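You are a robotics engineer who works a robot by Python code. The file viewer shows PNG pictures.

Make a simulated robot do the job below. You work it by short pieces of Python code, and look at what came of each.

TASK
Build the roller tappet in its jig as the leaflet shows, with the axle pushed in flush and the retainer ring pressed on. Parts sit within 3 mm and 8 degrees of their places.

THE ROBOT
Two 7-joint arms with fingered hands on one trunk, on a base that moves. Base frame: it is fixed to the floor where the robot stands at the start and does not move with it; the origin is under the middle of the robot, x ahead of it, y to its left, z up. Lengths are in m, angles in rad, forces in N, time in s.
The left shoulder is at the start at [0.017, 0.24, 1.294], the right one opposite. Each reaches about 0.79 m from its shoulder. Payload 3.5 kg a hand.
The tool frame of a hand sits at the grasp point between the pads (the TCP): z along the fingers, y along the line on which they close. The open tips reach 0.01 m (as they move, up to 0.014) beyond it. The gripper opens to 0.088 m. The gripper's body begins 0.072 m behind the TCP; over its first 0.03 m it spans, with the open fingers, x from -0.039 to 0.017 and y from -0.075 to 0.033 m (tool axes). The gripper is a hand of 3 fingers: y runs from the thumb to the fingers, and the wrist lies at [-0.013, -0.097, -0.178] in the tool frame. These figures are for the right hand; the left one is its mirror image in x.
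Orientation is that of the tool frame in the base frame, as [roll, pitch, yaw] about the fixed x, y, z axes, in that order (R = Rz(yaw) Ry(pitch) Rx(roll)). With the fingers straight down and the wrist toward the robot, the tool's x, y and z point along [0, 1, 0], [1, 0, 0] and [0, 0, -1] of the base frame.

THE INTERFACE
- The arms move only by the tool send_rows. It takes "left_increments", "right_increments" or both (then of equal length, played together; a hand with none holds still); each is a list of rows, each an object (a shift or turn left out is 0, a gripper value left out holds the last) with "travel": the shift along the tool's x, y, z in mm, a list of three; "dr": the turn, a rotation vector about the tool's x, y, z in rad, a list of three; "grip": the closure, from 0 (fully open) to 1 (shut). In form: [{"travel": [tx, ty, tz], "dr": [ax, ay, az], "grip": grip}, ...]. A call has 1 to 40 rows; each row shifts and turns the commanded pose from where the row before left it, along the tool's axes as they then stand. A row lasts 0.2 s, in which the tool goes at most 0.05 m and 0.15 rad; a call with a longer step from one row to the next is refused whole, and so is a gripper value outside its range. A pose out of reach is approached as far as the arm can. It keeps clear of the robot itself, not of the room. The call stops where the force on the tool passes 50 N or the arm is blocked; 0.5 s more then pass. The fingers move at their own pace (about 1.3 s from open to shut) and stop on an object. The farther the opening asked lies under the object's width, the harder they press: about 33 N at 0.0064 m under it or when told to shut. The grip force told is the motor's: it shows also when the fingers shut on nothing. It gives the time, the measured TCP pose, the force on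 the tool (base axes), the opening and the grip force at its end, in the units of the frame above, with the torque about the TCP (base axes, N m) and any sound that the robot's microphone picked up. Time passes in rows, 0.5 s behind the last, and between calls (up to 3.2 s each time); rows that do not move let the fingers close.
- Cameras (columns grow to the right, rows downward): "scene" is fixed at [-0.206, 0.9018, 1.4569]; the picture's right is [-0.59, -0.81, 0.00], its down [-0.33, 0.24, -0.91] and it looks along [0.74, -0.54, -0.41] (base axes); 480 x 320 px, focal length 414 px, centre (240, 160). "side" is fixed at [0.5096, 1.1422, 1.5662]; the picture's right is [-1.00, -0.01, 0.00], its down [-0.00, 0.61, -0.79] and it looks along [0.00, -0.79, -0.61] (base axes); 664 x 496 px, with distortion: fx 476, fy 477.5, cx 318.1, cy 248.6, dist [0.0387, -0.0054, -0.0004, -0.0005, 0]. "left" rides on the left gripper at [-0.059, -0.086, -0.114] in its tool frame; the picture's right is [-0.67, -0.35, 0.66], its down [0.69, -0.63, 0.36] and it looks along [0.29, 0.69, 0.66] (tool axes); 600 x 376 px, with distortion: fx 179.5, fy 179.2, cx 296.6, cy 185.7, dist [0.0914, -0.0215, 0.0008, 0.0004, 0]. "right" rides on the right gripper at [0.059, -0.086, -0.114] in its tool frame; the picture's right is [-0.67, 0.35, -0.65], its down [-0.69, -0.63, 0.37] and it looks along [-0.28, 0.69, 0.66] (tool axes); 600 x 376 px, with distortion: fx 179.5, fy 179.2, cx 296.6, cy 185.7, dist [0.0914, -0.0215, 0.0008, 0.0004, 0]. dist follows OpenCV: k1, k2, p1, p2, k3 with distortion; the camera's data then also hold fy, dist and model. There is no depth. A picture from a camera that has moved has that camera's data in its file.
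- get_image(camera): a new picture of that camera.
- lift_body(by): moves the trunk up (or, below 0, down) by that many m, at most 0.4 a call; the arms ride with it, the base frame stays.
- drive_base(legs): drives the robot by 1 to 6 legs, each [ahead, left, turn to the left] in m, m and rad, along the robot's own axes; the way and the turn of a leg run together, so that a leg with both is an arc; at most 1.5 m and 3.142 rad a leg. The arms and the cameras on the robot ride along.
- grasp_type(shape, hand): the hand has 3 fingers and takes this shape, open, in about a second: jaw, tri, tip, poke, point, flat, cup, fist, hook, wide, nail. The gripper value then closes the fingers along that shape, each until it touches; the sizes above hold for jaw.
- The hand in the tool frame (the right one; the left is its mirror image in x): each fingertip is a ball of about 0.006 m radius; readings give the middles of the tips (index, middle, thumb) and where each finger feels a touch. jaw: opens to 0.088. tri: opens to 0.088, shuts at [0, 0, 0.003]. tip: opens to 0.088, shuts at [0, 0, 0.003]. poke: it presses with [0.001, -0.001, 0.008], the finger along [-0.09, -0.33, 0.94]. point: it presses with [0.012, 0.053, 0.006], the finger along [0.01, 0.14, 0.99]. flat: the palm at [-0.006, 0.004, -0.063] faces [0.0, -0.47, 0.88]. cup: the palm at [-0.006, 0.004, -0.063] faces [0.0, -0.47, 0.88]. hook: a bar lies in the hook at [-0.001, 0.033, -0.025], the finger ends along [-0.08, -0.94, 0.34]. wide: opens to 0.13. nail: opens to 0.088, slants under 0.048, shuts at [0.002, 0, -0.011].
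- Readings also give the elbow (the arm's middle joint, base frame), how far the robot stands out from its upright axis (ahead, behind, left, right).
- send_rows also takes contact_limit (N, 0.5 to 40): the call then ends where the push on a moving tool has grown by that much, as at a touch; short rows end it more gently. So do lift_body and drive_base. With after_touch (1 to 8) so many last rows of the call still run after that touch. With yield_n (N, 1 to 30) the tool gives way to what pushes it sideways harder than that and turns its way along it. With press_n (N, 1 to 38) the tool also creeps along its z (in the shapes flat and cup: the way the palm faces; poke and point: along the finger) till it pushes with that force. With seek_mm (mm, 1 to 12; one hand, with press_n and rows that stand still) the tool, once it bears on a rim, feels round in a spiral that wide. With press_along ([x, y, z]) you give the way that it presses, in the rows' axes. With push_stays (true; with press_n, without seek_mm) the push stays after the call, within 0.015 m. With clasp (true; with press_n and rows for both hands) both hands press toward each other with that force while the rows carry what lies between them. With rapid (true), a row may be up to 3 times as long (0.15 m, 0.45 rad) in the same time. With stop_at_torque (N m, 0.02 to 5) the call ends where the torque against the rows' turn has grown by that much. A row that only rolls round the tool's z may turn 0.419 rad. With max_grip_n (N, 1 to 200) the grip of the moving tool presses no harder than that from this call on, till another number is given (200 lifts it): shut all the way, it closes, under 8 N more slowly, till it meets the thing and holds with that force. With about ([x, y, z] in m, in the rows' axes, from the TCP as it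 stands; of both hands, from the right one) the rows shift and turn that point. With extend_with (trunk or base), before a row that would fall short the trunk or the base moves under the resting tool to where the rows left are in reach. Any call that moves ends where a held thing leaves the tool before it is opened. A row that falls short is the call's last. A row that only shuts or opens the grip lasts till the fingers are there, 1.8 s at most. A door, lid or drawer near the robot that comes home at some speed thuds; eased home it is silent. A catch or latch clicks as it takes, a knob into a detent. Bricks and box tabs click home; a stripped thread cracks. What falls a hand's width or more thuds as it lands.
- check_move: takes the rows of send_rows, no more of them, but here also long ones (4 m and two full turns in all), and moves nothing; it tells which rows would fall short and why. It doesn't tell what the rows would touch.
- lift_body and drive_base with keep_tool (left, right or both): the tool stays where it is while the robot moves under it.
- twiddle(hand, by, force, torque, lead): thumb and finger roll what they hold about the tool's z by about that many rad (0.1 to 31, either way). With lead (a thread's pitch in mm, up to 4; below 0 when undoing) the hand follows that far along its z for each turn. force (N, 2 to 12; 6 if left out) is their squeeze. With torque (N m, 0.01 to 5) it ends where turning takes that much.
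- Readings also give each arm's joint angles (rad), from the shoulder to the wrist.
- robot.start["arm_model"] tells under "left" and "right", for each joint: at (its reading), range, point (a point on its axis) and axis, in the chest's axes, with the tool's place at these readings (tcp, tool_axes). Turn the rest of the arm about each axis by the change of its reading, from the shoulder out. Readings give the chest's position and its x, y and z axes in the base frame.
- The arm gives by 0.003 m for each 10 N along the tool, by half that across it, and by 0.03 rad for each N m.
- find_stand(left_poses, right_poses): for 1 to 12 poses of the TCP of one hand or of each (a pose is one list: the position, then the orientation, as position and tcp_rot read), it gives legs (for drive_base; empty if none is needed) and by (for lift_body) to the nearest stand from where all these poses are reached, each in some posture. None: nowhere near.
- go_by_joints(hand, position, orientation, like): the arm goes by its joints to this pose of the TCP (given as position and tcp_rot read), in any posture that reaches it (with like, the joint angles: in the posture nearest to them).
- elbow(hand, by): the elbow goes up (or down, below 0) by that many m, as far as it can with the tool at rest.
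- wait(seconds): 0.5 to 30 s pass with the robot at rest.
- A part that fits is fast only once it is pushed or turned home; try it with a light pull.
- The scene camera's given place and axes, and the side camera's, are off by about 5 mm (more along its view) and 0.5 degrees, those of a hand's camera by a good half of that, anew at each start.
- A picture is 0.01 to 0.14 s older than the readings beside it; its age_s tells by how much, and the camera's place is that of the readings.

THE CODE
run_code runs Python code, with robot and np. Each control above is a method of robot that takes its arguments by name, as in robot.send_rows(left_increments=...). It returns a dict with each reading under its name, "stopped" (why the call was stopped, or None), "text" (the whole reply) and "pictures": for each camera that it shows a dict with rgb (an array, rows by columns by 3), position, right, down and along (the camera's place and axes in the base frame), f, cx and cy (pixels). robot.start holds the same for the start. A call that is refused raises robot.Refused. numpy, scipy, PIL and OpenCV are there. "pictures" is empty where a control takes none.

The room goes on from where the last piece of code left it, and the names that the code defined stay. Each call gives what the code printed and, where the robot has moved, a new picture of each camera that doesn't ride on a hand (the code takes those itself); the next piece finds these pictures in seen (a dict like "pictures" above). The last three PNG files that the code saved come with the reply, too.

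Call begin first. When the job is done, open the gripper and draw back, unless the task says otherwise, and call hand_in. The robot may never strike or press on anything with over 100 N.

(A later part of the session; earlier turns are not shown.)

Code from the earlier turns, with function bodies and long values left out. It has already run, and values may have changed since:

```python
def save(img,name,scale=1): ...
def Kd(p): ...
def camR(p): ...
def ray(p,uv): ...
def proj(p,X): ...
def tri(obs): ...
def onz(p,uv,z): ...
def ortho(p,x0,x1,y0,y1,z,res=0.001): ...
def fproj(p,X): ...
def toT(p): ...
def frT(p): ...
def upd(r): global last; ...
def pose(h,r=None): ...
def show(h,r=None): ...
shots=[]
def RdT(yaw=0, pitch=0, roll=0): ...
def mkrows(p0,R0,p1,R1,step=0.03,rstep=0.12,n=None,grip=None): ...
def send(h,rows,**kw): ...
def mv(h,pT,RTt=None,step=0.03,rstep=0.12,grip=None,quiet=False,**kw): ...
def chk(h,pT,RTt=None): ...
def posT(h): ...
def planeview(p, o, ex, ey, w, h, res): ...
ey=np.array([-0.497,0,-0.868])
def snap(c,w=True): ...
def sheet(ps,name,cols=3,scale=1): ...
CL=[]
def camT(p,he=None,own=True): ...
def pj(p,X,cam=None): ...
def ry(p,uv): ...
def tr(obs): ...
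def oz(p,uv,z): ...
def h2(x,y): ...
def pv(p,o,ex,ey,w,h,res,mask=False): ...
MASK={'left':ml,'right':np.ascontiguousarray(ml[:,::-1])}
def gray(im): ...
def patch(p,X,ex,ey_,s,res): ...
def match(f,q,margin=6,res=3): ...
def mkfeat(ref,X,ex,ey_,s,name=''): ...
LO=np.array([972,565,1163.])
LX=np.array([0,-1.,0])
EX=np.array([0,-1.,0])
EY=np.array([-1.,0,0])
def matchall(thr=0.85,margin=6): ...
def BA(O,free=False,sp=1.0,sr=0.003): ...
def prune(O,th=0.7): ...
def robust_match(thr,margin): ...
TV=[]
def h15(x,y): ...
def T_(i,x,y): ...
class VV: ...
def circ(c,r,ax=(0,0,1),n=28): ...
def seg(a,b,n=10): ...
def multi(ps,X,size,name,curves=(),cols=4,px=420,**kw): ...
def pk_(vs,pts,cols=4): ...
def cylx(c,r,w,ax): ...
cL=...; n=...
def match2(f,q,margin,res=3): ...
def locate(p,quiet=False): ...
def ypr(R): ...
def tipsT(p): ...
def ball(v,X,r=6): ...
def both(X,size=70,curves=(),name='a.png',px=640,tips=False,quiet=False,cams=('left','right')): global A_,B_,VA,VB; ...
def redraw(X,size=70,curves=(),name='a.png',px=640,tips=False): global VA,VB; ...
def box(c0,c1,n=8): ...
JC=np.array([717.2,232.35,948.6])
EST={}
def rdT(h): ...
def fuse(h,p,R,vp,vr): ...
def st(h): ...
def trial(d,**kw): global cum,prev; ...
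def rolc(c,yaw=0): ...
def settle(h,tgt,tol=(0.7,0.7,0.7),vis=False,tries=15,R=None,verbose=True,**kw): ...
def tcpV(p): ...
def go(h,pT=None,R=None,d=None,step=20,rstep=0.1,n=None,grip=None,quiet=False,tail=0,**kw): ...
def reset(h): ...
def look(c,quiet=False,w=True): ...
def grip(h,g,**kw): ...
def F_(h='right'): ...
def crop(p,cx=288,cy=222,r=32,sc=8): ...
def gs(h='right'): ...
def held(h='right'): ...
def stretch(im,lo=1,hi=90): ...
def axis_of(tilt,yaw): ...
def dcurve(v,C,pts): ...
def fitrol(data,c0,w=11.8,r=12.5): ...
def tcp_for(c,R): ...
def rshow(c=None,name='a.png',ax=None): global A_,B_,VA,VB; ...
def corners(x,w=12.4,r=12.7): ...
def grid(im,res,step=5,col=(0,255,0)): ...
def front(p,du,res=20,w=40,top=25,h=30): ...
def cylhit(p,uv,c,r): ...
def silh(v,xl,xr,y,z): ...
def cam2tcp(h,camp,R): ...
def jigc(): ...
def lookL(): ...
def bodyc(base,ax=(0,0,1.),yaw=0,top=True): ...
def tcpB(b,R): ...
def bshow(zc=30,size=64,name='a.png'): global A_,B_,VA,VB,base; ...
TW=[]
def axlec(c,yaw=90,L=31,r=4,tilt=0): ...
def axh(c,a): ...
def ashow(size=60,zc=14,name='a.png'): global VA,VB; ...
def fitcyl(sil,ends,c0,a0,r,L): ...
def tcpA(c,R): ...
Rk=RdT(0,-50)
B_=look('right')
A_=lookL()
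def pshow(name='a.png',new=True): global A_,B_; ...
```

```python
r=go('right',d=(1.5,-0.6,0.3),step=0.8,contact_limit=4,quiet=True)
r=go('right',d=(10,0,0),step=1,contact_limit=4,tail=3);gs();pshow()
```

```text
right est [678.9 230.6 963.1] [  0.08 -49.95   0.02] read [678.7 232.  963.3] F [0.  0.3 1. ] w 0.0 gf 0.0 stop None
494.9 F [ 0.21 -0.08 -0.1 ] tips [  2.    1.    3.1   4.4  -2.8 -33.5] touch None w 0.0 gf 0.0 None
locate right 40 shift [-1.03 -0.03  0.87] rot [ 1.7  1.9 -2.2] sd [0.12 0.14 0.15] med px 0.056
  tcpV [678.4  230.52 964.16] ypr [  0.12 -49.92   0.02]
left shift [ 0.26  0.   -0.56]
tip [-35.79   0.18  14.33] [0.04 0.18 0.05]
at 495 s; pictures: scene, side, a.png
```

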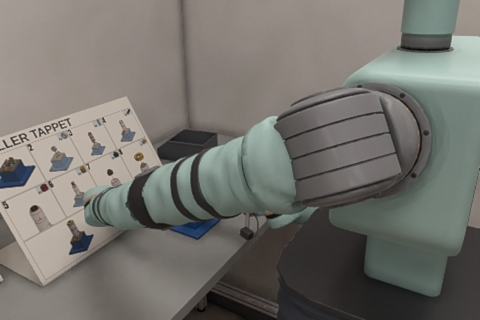

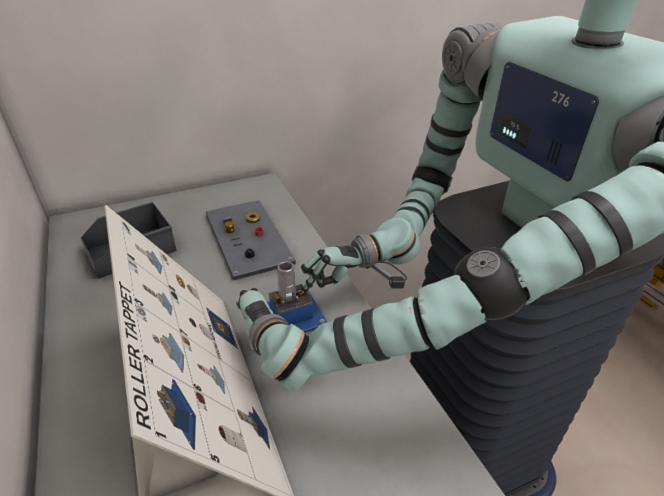

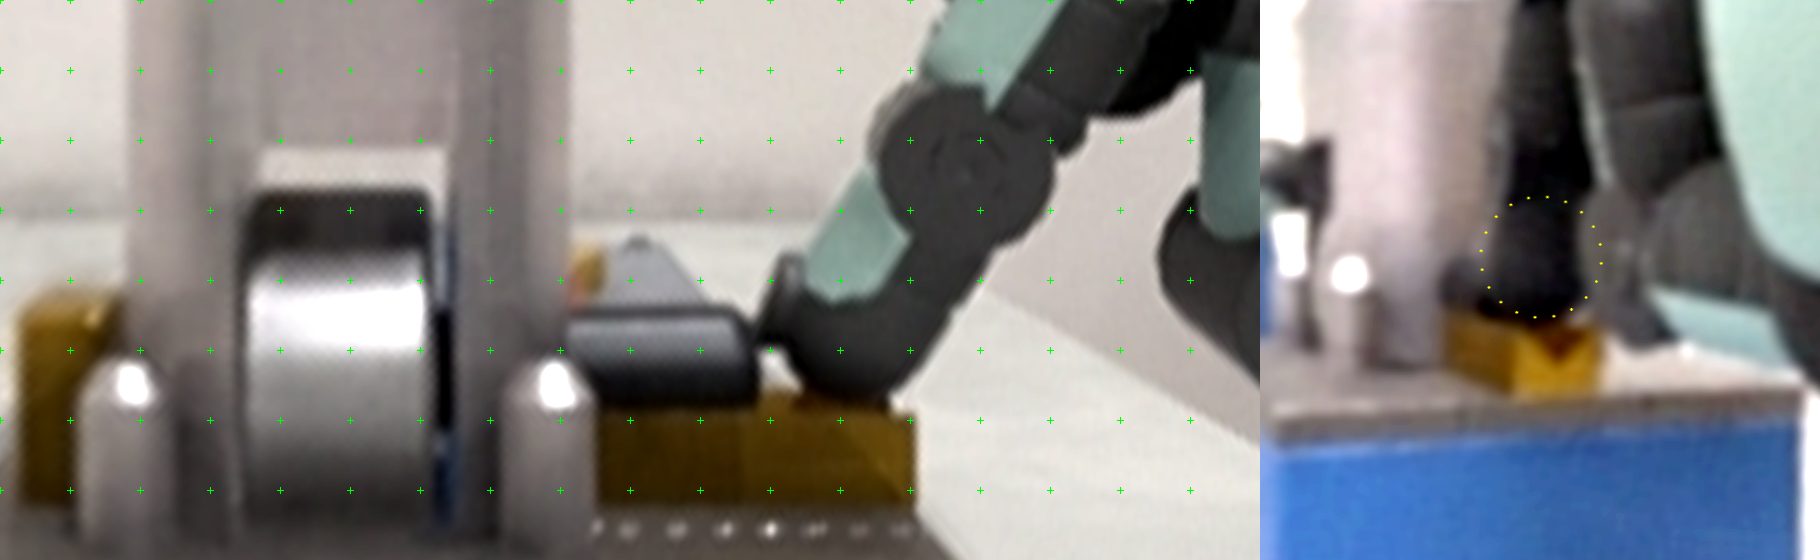

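```python
r=go('right',d=(9,0,-0.7),step=1,contact_limit=4,tail=3);gs();pshow()
```

```text
right est [687.8 230.6 962.5] [  0.09 -49.94   0.02] read [687.3 231.3 962.6] F [ 0.2 -0.5  0.5] w 0.0 gf 0.1 stop None
498.2 F [ 0.1  -0.28 -0.02] tips [  2.    1.    3.1   4.4  -2.8 -33.5] touch None w 0.0 gf 0.1 None
locate right 39 shift [-1.29  0.02  1.17] rot [1.4 0.6 1.2] sd [0.13 0.14 0.14] med px 0.056
  tcpV [686.92 230.85 963.77] ypr [  0.12 -49.93   0.01]
left shift [ 0.22  0.   -0.53]
tip [-27.27   0.51  13.94] [ 0.53 -0.19  0.08]
at 499 s; pictures: scene, side, a.png
```

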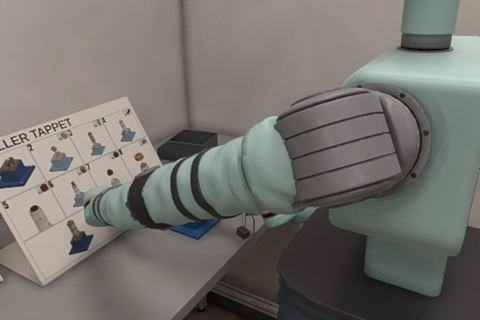

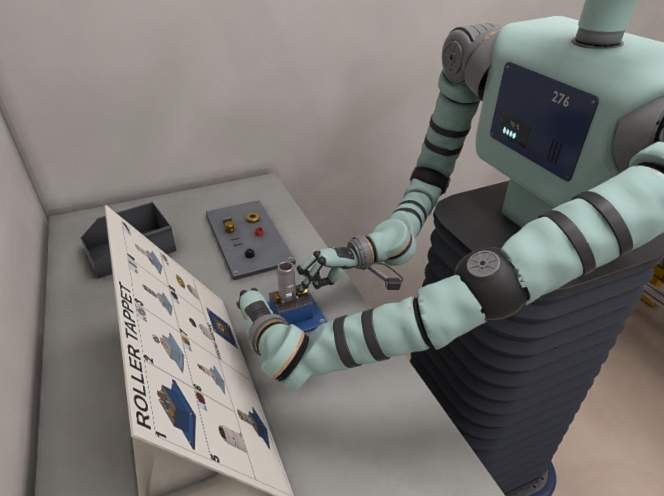

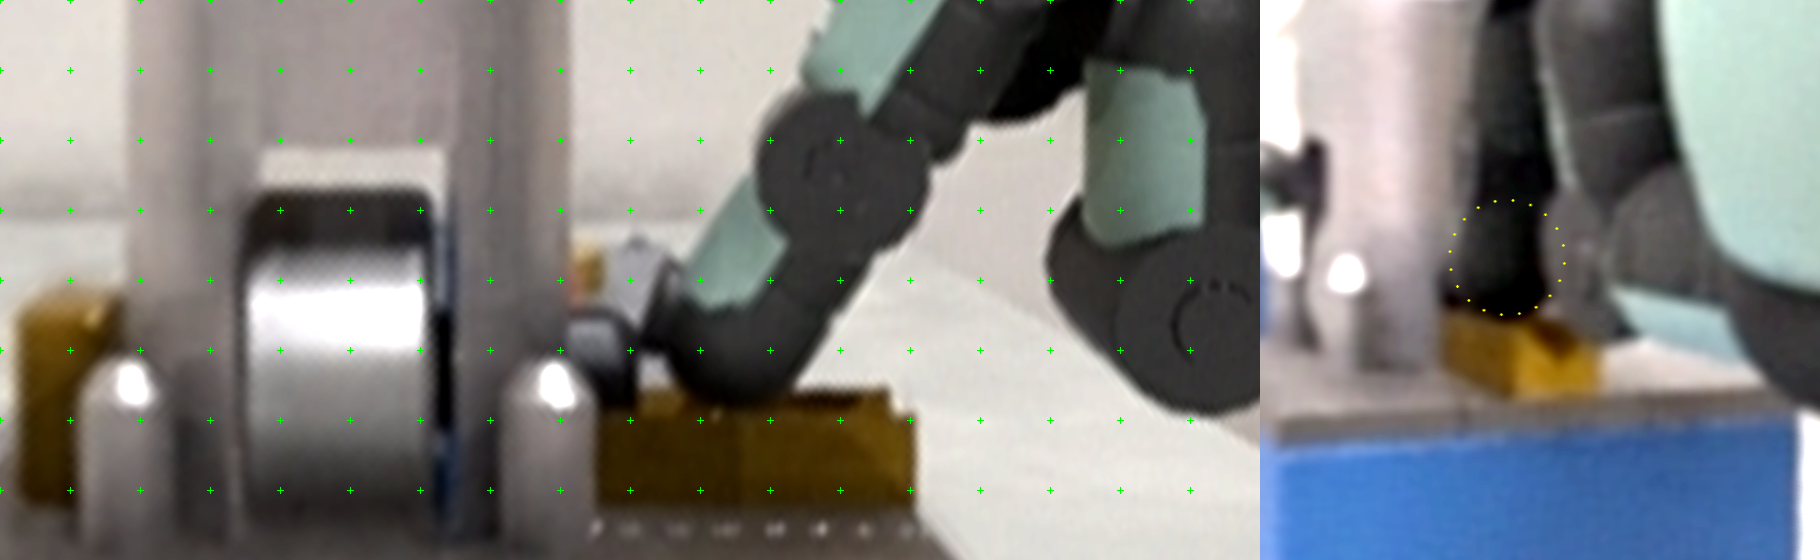

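```python
r=go('right',d=(5.0,-0.3,-0.4),step=0.7,contact_limit=4,tail=3);gs();print([l for l in r['text'].split('\n') if 'sound' in l or 'hear' in l or 'click' in l]);pshow()
```

```text
right est [692.7 230.4 962.4] [  0.1  -49.94   0.02] read [693.7 231.1 963. ] F [-0.5 -0.2 -0.5] w 0.0 gf 0.1 stop None
501.1 F [ 0.25 -0.38  0.1 ] tips [  1.6   0.1   2.9   4.4  -2.8 -33.5] touch None w 0.0 gf 0.1 None
[]
locate right 40 shift [-0.22  0.48  1.46] rot [ 1.6  0.7 -1.1] sd [0.12 0.12 0.13] med px 0.05
  tcpV [691.74 230.66 962.86] ypr [  0.11 -49.9   -0.01]
left shift [ 0.22  0.   -0.55]
tip [-23.18  -0.09  12.47] [ 0.07 -0.12 -0.08]
at 502 s; pictures: scene, side, a.png
```

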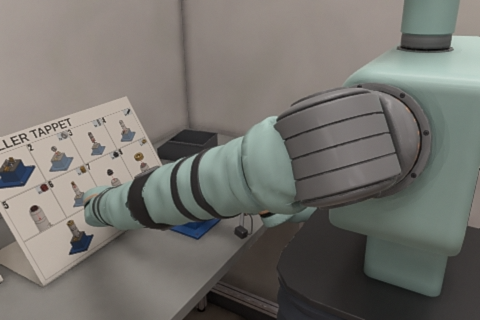

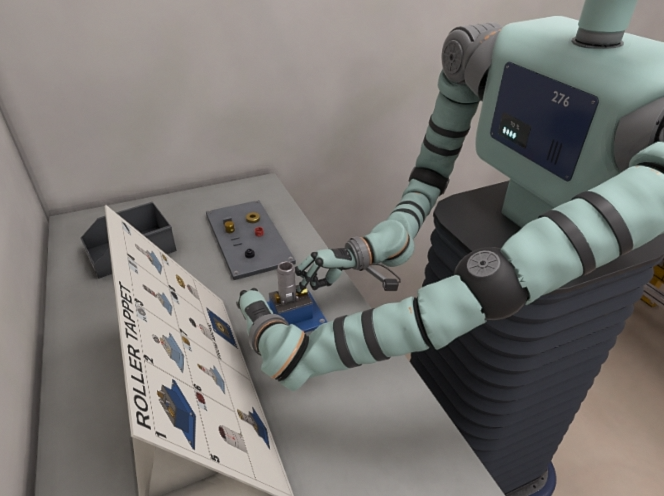

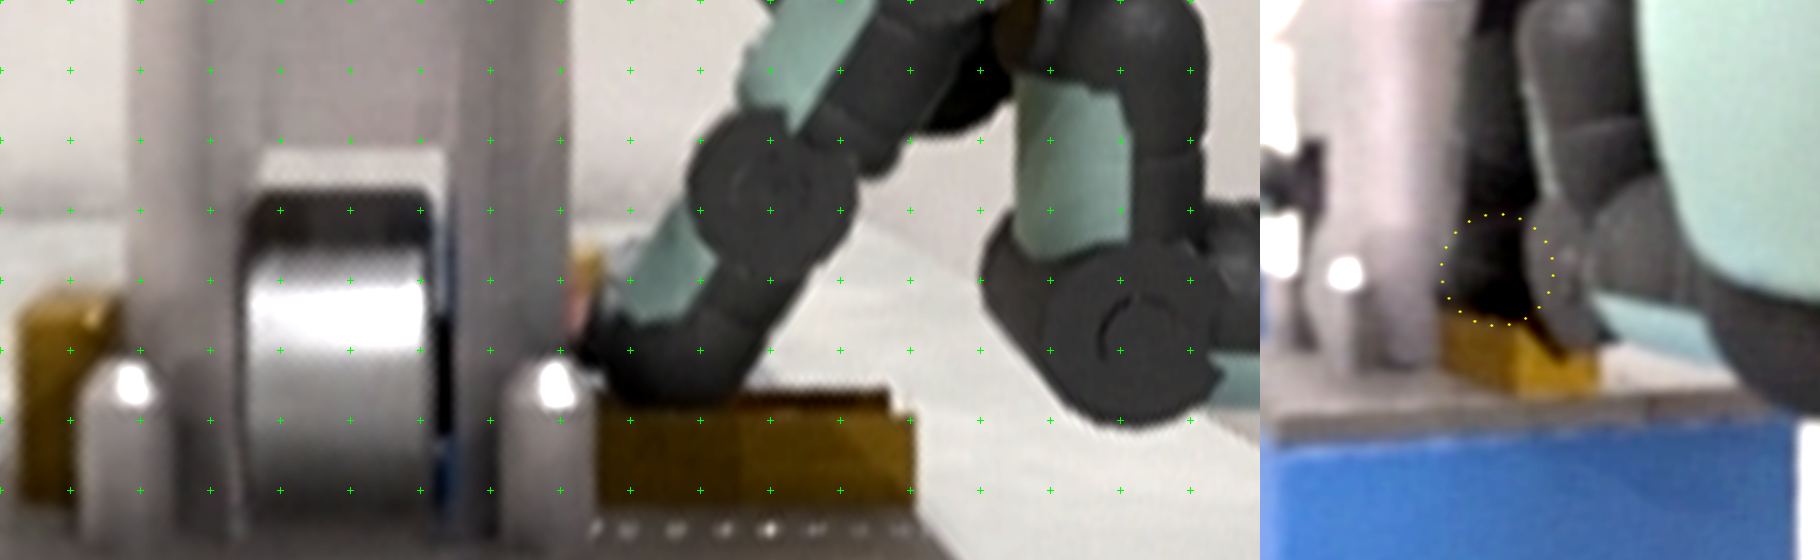

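```python
r=go('right',d=(1.2,0,0),step=0.4,contact_limit=3,tail=4);gs();pshow('b.png')
go('right',d=(-8,0,2),step=2,quiet=True)
go('right',d=(-15,0,25),step=5,quiet=True)
pshow()
```

```text
right est [693.7 230.4 962.4] [  0.11 -49.93   0.01] read [693.2 230.1 962.3] F [-0.8  1.5  0.2] w 0.0 gf 0.0 stop None
503.2 F [-0.12  0.23  0.12] tips [  1.6   0.1   2.9   4.4  -2.8 -33.5] touch None w 0.0 gf 0.0 None
locate right 38 shift [-0.35  0.36  0.73] rot [ 0.8  0.5 -0.8] sd [0.12 0.13 0.14] med px 0.057
  tcpV [693.48 230.33 963.11] ypr [  0.1  -49.89  -0.01]
left shift [ 0.19  0.   -0.54]
tip [-21.44  -0.42  12.72] [-0.27 -0.05 -0.02]
locate right 46 shift [-0.57 -0.9  -0.55] rot [ 1.1  1.4 -2. ] sd [0.11 0.14 0.16] med px 0.065
  tcpV [670.19 231.   990.06] ypr [  0.12 -49.93   0.  ]
left shift [ 0.28  0.   -0.55]
tip [-44.73   0.26  39.67] [-0.35  0.09 -0.09]
at 507 s; pictures: scene, side, b.png, a.png
```

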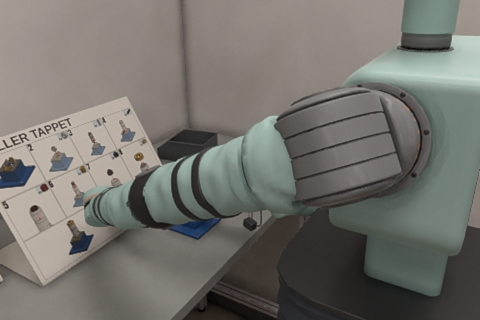

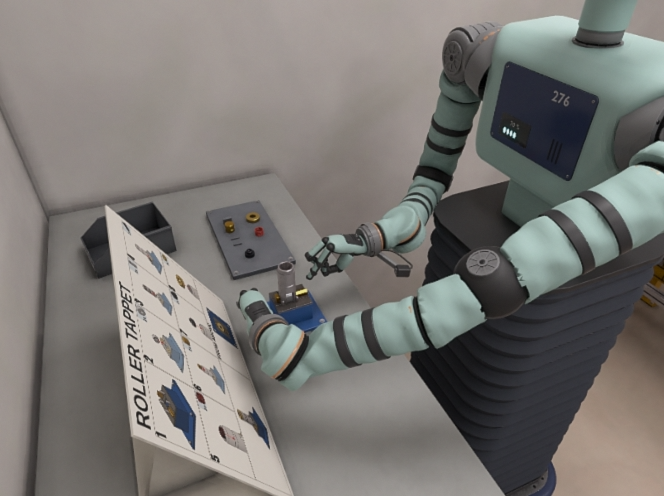

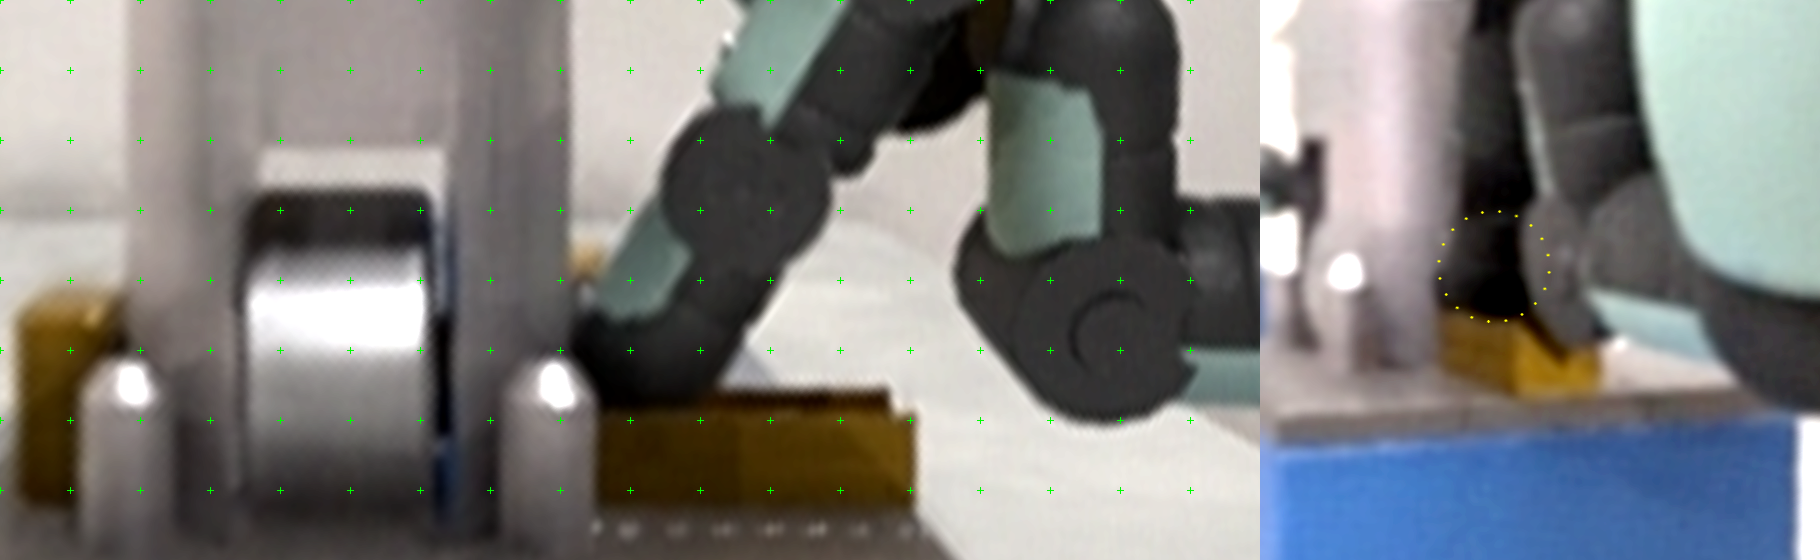

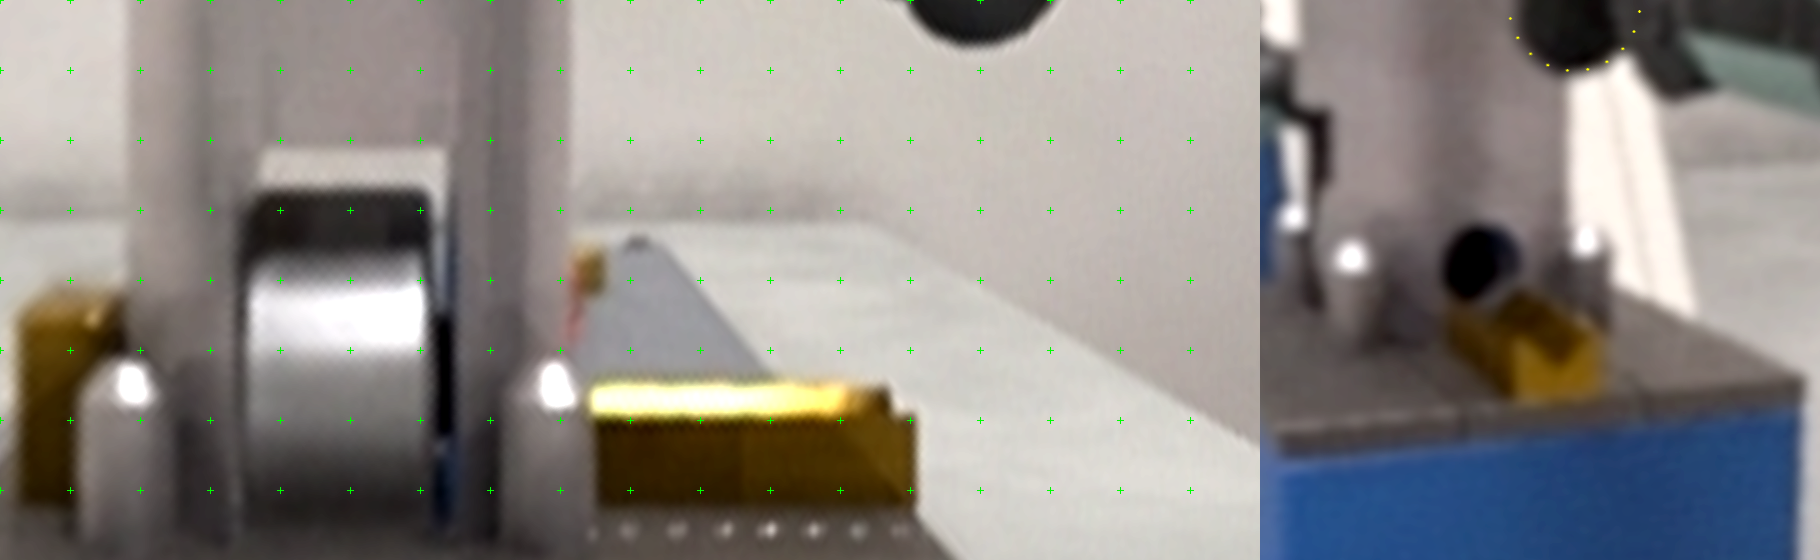

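```python
go('right',[660,150,1030],RdT(0,-20),step=20,quiet=True)
go('right',[700,0,1020],RdT(0),step=25,quiet=True)
upd(robot.grasp_type(shape='tri',hand='right'))
SP=np.array([692.3,-35.3,911.7]);PL=np.array([751.7,-75.1,911.7]);RG=np.array([687.7,-100.4,911.7]);SE=np.array([735.4,33.3,911.7])
def upc(b,r,h): return [circ(b,r),circ(np.array(b)+[0,0,h],r)]
views=[TW[0],TW[1],TW[2],TW[3],TV[5],TV[6],CL[2],CL[5]]
multi(views,SP+[0,0,7],36,'a.png',upc(SP,10,13))
views=[TW[0],TW[1],TW[2],TW[3],TV[5],TV[6],CL[2],CL[5]]
multi(views,PL+[0,0,10],40,'b.png',upc(PL,10.5,19))
views=[TV[2],TW[1],TW[2],TW[3],TV[5],TV[6],TV[4],CL[3]]
multi(views,RG+[0,0,5],48,'c.png',upc(RG,16.5,10)+[circ(RG+[0,0,10],7.2)])
```

```text
at 512 s; pictures: scene, side, a.png, b.png, c.png
```

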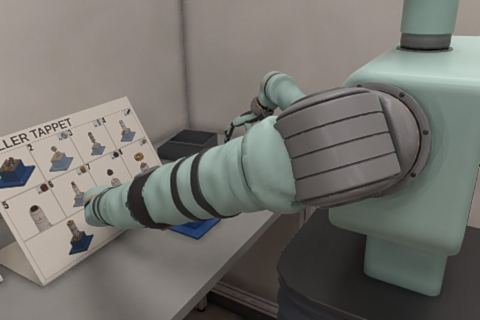

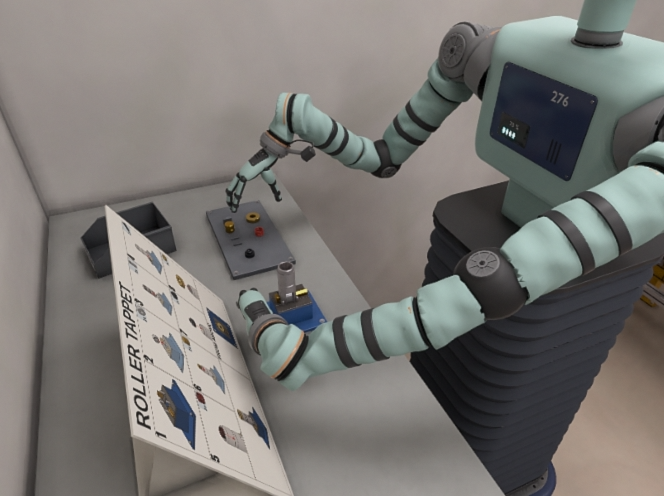

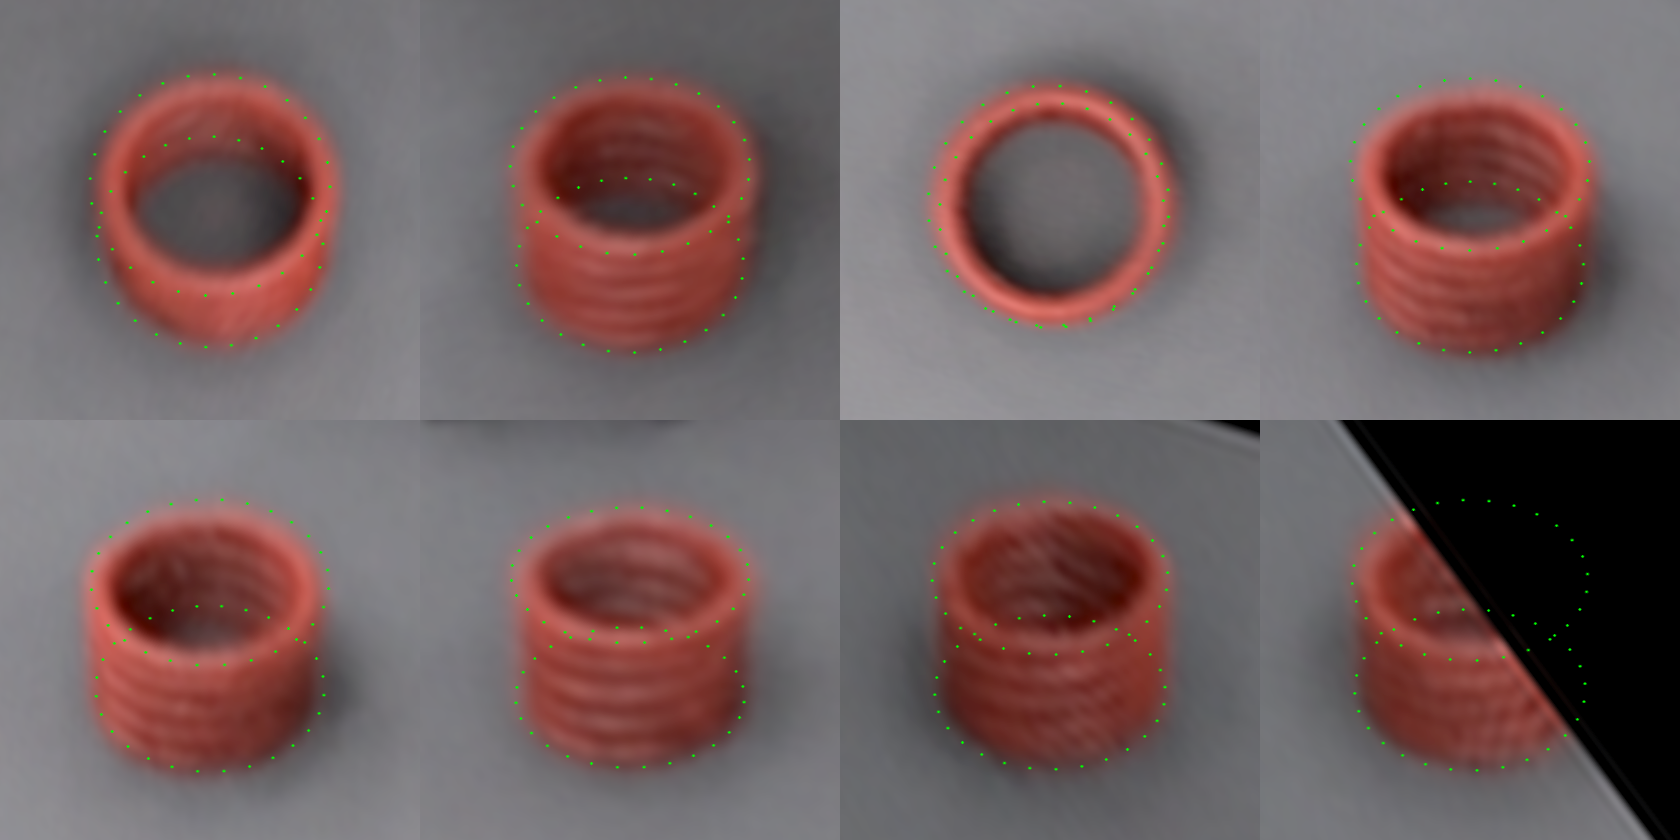

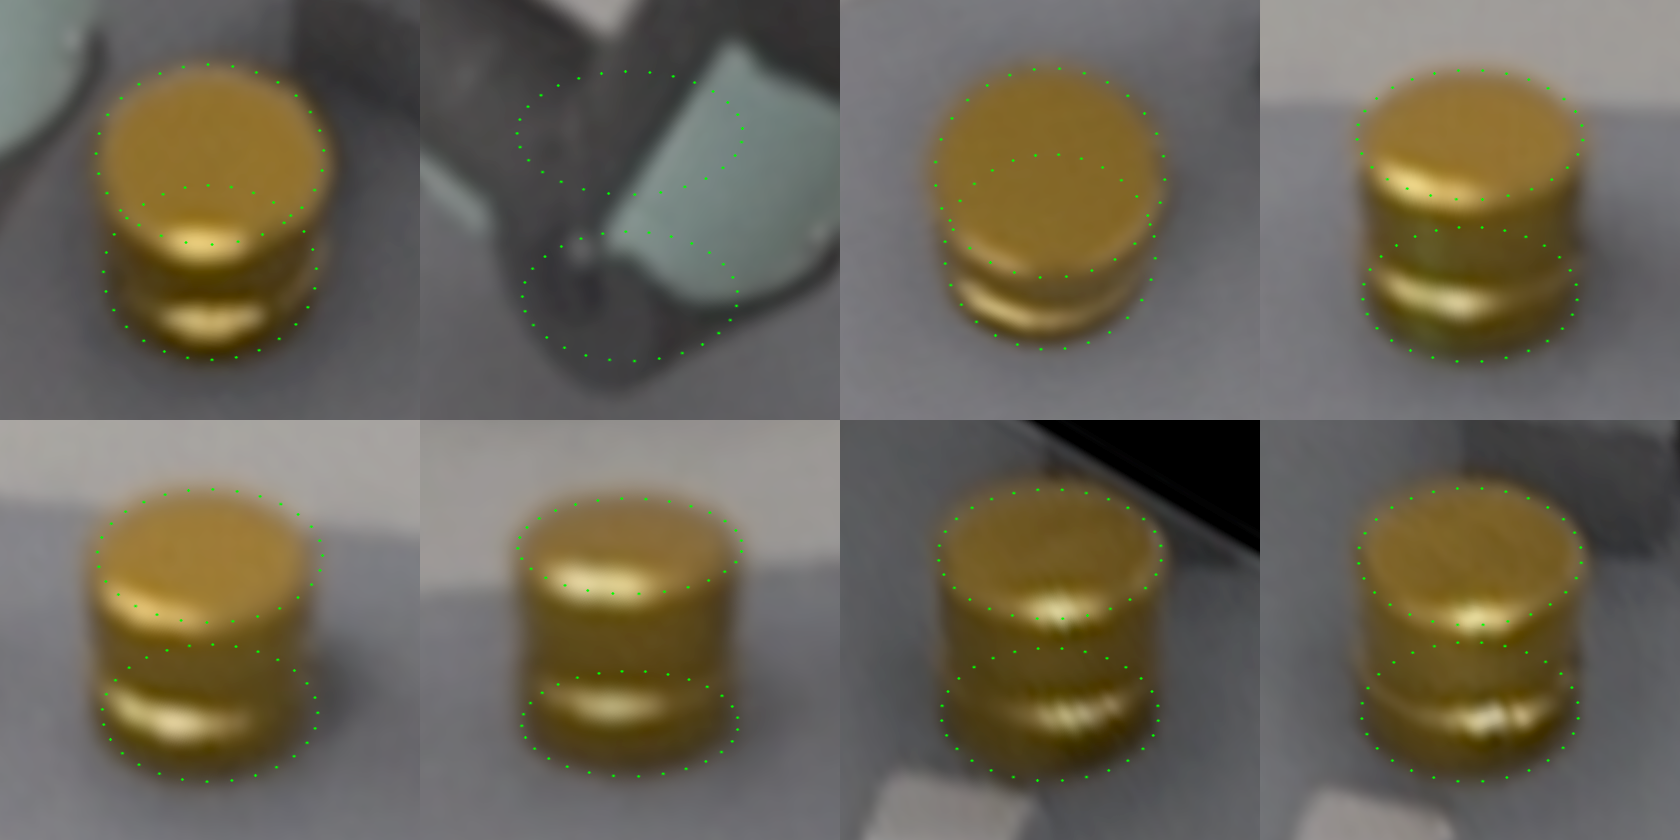

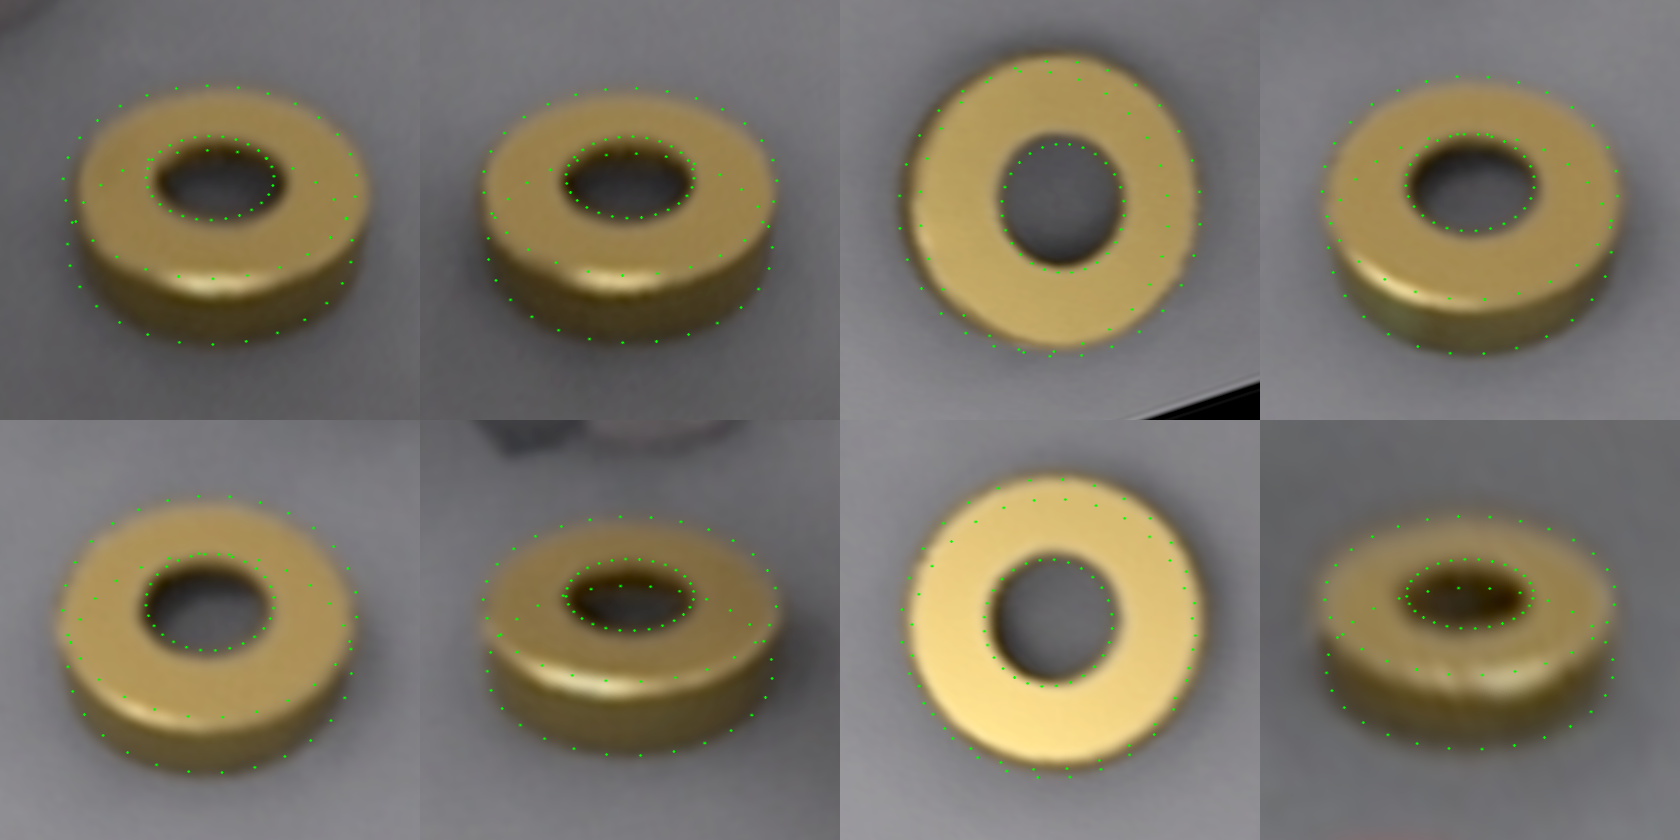

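```python
def lf(p,x,y,w,h,res):
    X=LO+x*LX+y*ey;X=X-n*((X-cL)@n);e2=np.cross(n,LX);e2*=np.sign(e2@ey)
    return pv(p,X,LX,e2,w,h,res)
cands=[p for p in shots if p['cam']=='left' and 'fix' in p and p['id']<40]
def best(x,y,k=3):
    X=LO+x*LX+y*ey;sc=[]
    for p in cands:
        uv=pj(p,[X,X+LX,X+ey]);u=uv[0]
        if 8<u[0]<592 and 8<u[1]<368 and MASK['left'][int(u[1]),int(u[0])]: sc.append((np.sqrt(abs(np.linalg.det(uv[1:]-u))),p['id']))
    sc.sort(reverse=True);return [shots[i] for s,i in sc[:k]]
ims=[]
for x,y in[(94,124),(192,124),(289,124),(387,124),(55,165),(154,150),(251,168),(349,165)]:
    s=14 if y==124 else 35
    ps=best(x,y);ims.append(np.mean([lf(p,x-s,y-s,2*s,2*s,210/s) for p in ps],0).astype(np.uint8))
sheet(ims,'a.png',4)
ims=[np.mean([lf(p,x-s,y-s,2*s,2*s,350/s) for p in best(x,y)],0).astype(np.uint8) for x,y,s in[(105,240,40),(300,248,36)]]
sheet(ims,'b.png',2)
```

```text
at 512 s; pictures: a.png, b.png
```

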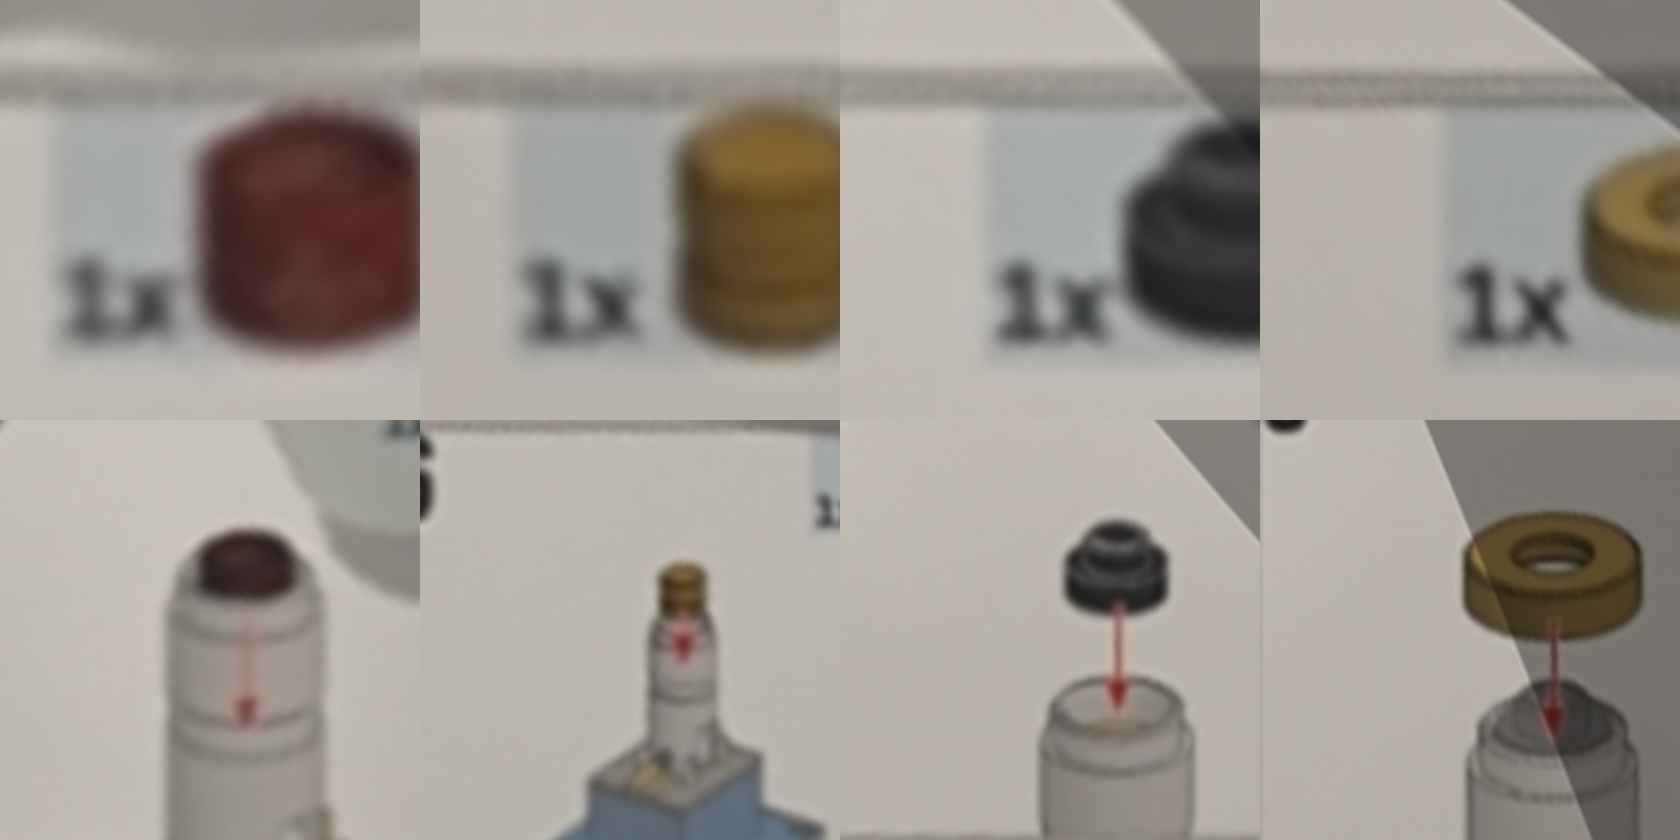

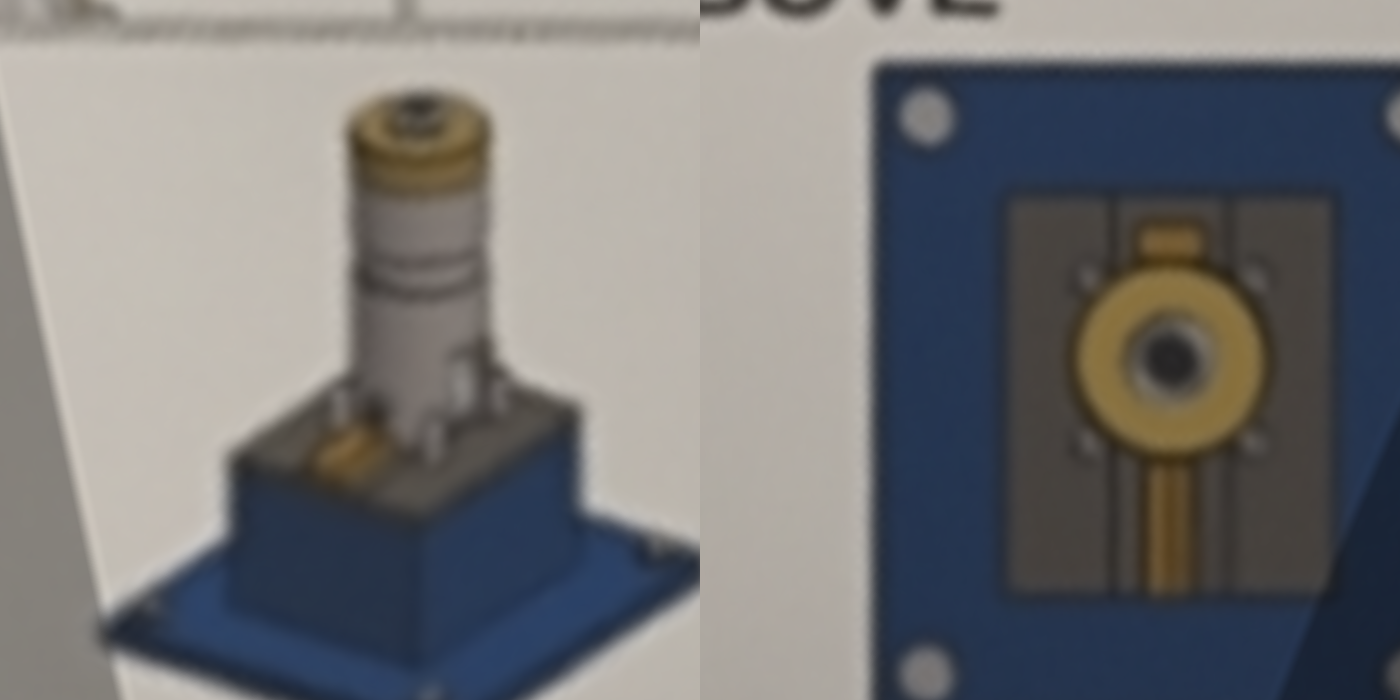

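```python
go('right',[740,120,1060],RdT(0),grip=0.8,quiet=True)
def topview():
    go('right',[770,150,1060],RdT(0),grip=0.8,quiet=True)
    go('right',[803,172,1030],RdT(0),step=10,contact_limit=3,quiet=True)
    p=look('right');print(camT(p)[0]-JC);return p
TP=topview()
def tv(p,z,curves=(),res=18,s=22):
    im=stretch(pv(p,JC+[s,s,z],EX,EY,2*s,2*s,res),0.5,99);return grid(im,res,s/2)
sheet([tv(TP,77.3),tv(TP,38)],'a.png',2)
```

```text
locate right 37 shift [-0.6  -0.66  1.4 ] rot [-0.3 -0.5  0.6] sd [0.07 0.07 0.1 ] med px 0.027
  tcpV [ 802.79  172.45 1029.31] ypr [ 0.1  -0.12 -0.18]
[ -5.144    1.2345 197.0663]
at 520 s; pictures: scene, side, a.png
```

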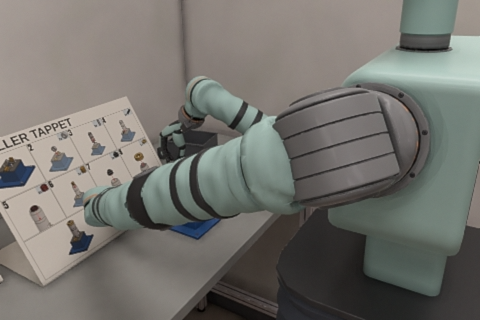

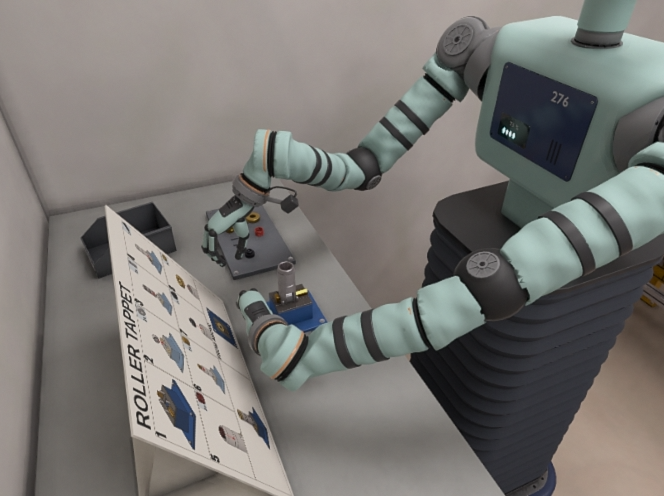

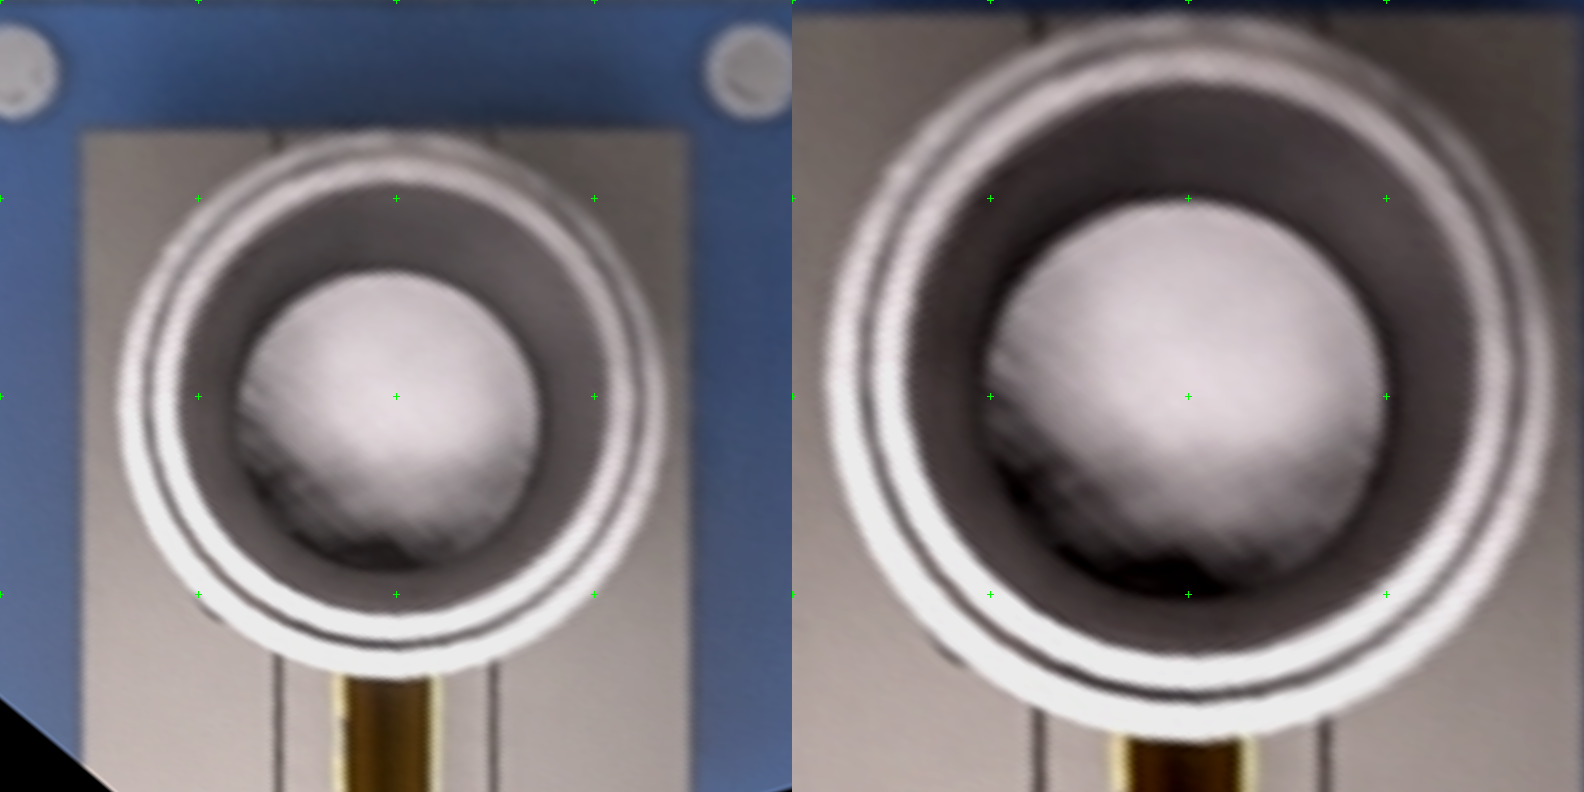

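```python
import inspect
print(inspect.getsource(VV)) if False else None
print(EST['right'][0], rdT('right')[0], rdT('left')[0])
go('right',[770,150,1060],RdT(0),grip=0.67)
go('right',[700,40,1040],RdT(0))
go('right',[SP[0],SP[1],975],RdT(0),step=12)
gs()
a=snap('right')
save(a['rgb'],'r.png') if False else None
import PIL.Image as I
I.fromarray(a['rgb']).resize((1500,940),I.BICUBIC).save('r.png')
vs=multi([a],SP+[0,0,8],60,'m.png',upc(SP,10.1,13),cols=1,px=700)
```

```text
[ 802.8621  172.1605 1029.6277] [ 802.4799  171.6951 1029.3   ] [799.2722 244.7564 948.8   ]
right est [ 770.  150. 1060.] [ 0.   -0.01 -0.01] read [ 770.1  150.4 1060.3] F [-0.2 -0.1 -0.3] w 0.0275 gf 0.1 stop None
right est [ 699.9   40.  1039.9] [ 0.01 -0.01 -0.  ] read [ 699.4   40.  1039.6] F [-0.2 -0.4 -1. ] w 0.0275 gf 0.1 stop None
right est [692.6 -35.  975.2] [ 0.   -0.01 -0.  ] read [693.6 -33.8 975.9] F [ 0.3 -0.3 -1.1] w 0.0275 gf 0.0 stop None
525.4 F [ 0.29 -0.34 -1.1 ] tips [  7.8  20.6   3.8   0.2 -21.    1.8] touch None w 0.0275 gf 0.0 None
at 526 s; pictures: scene, side, r.png, m.png
```

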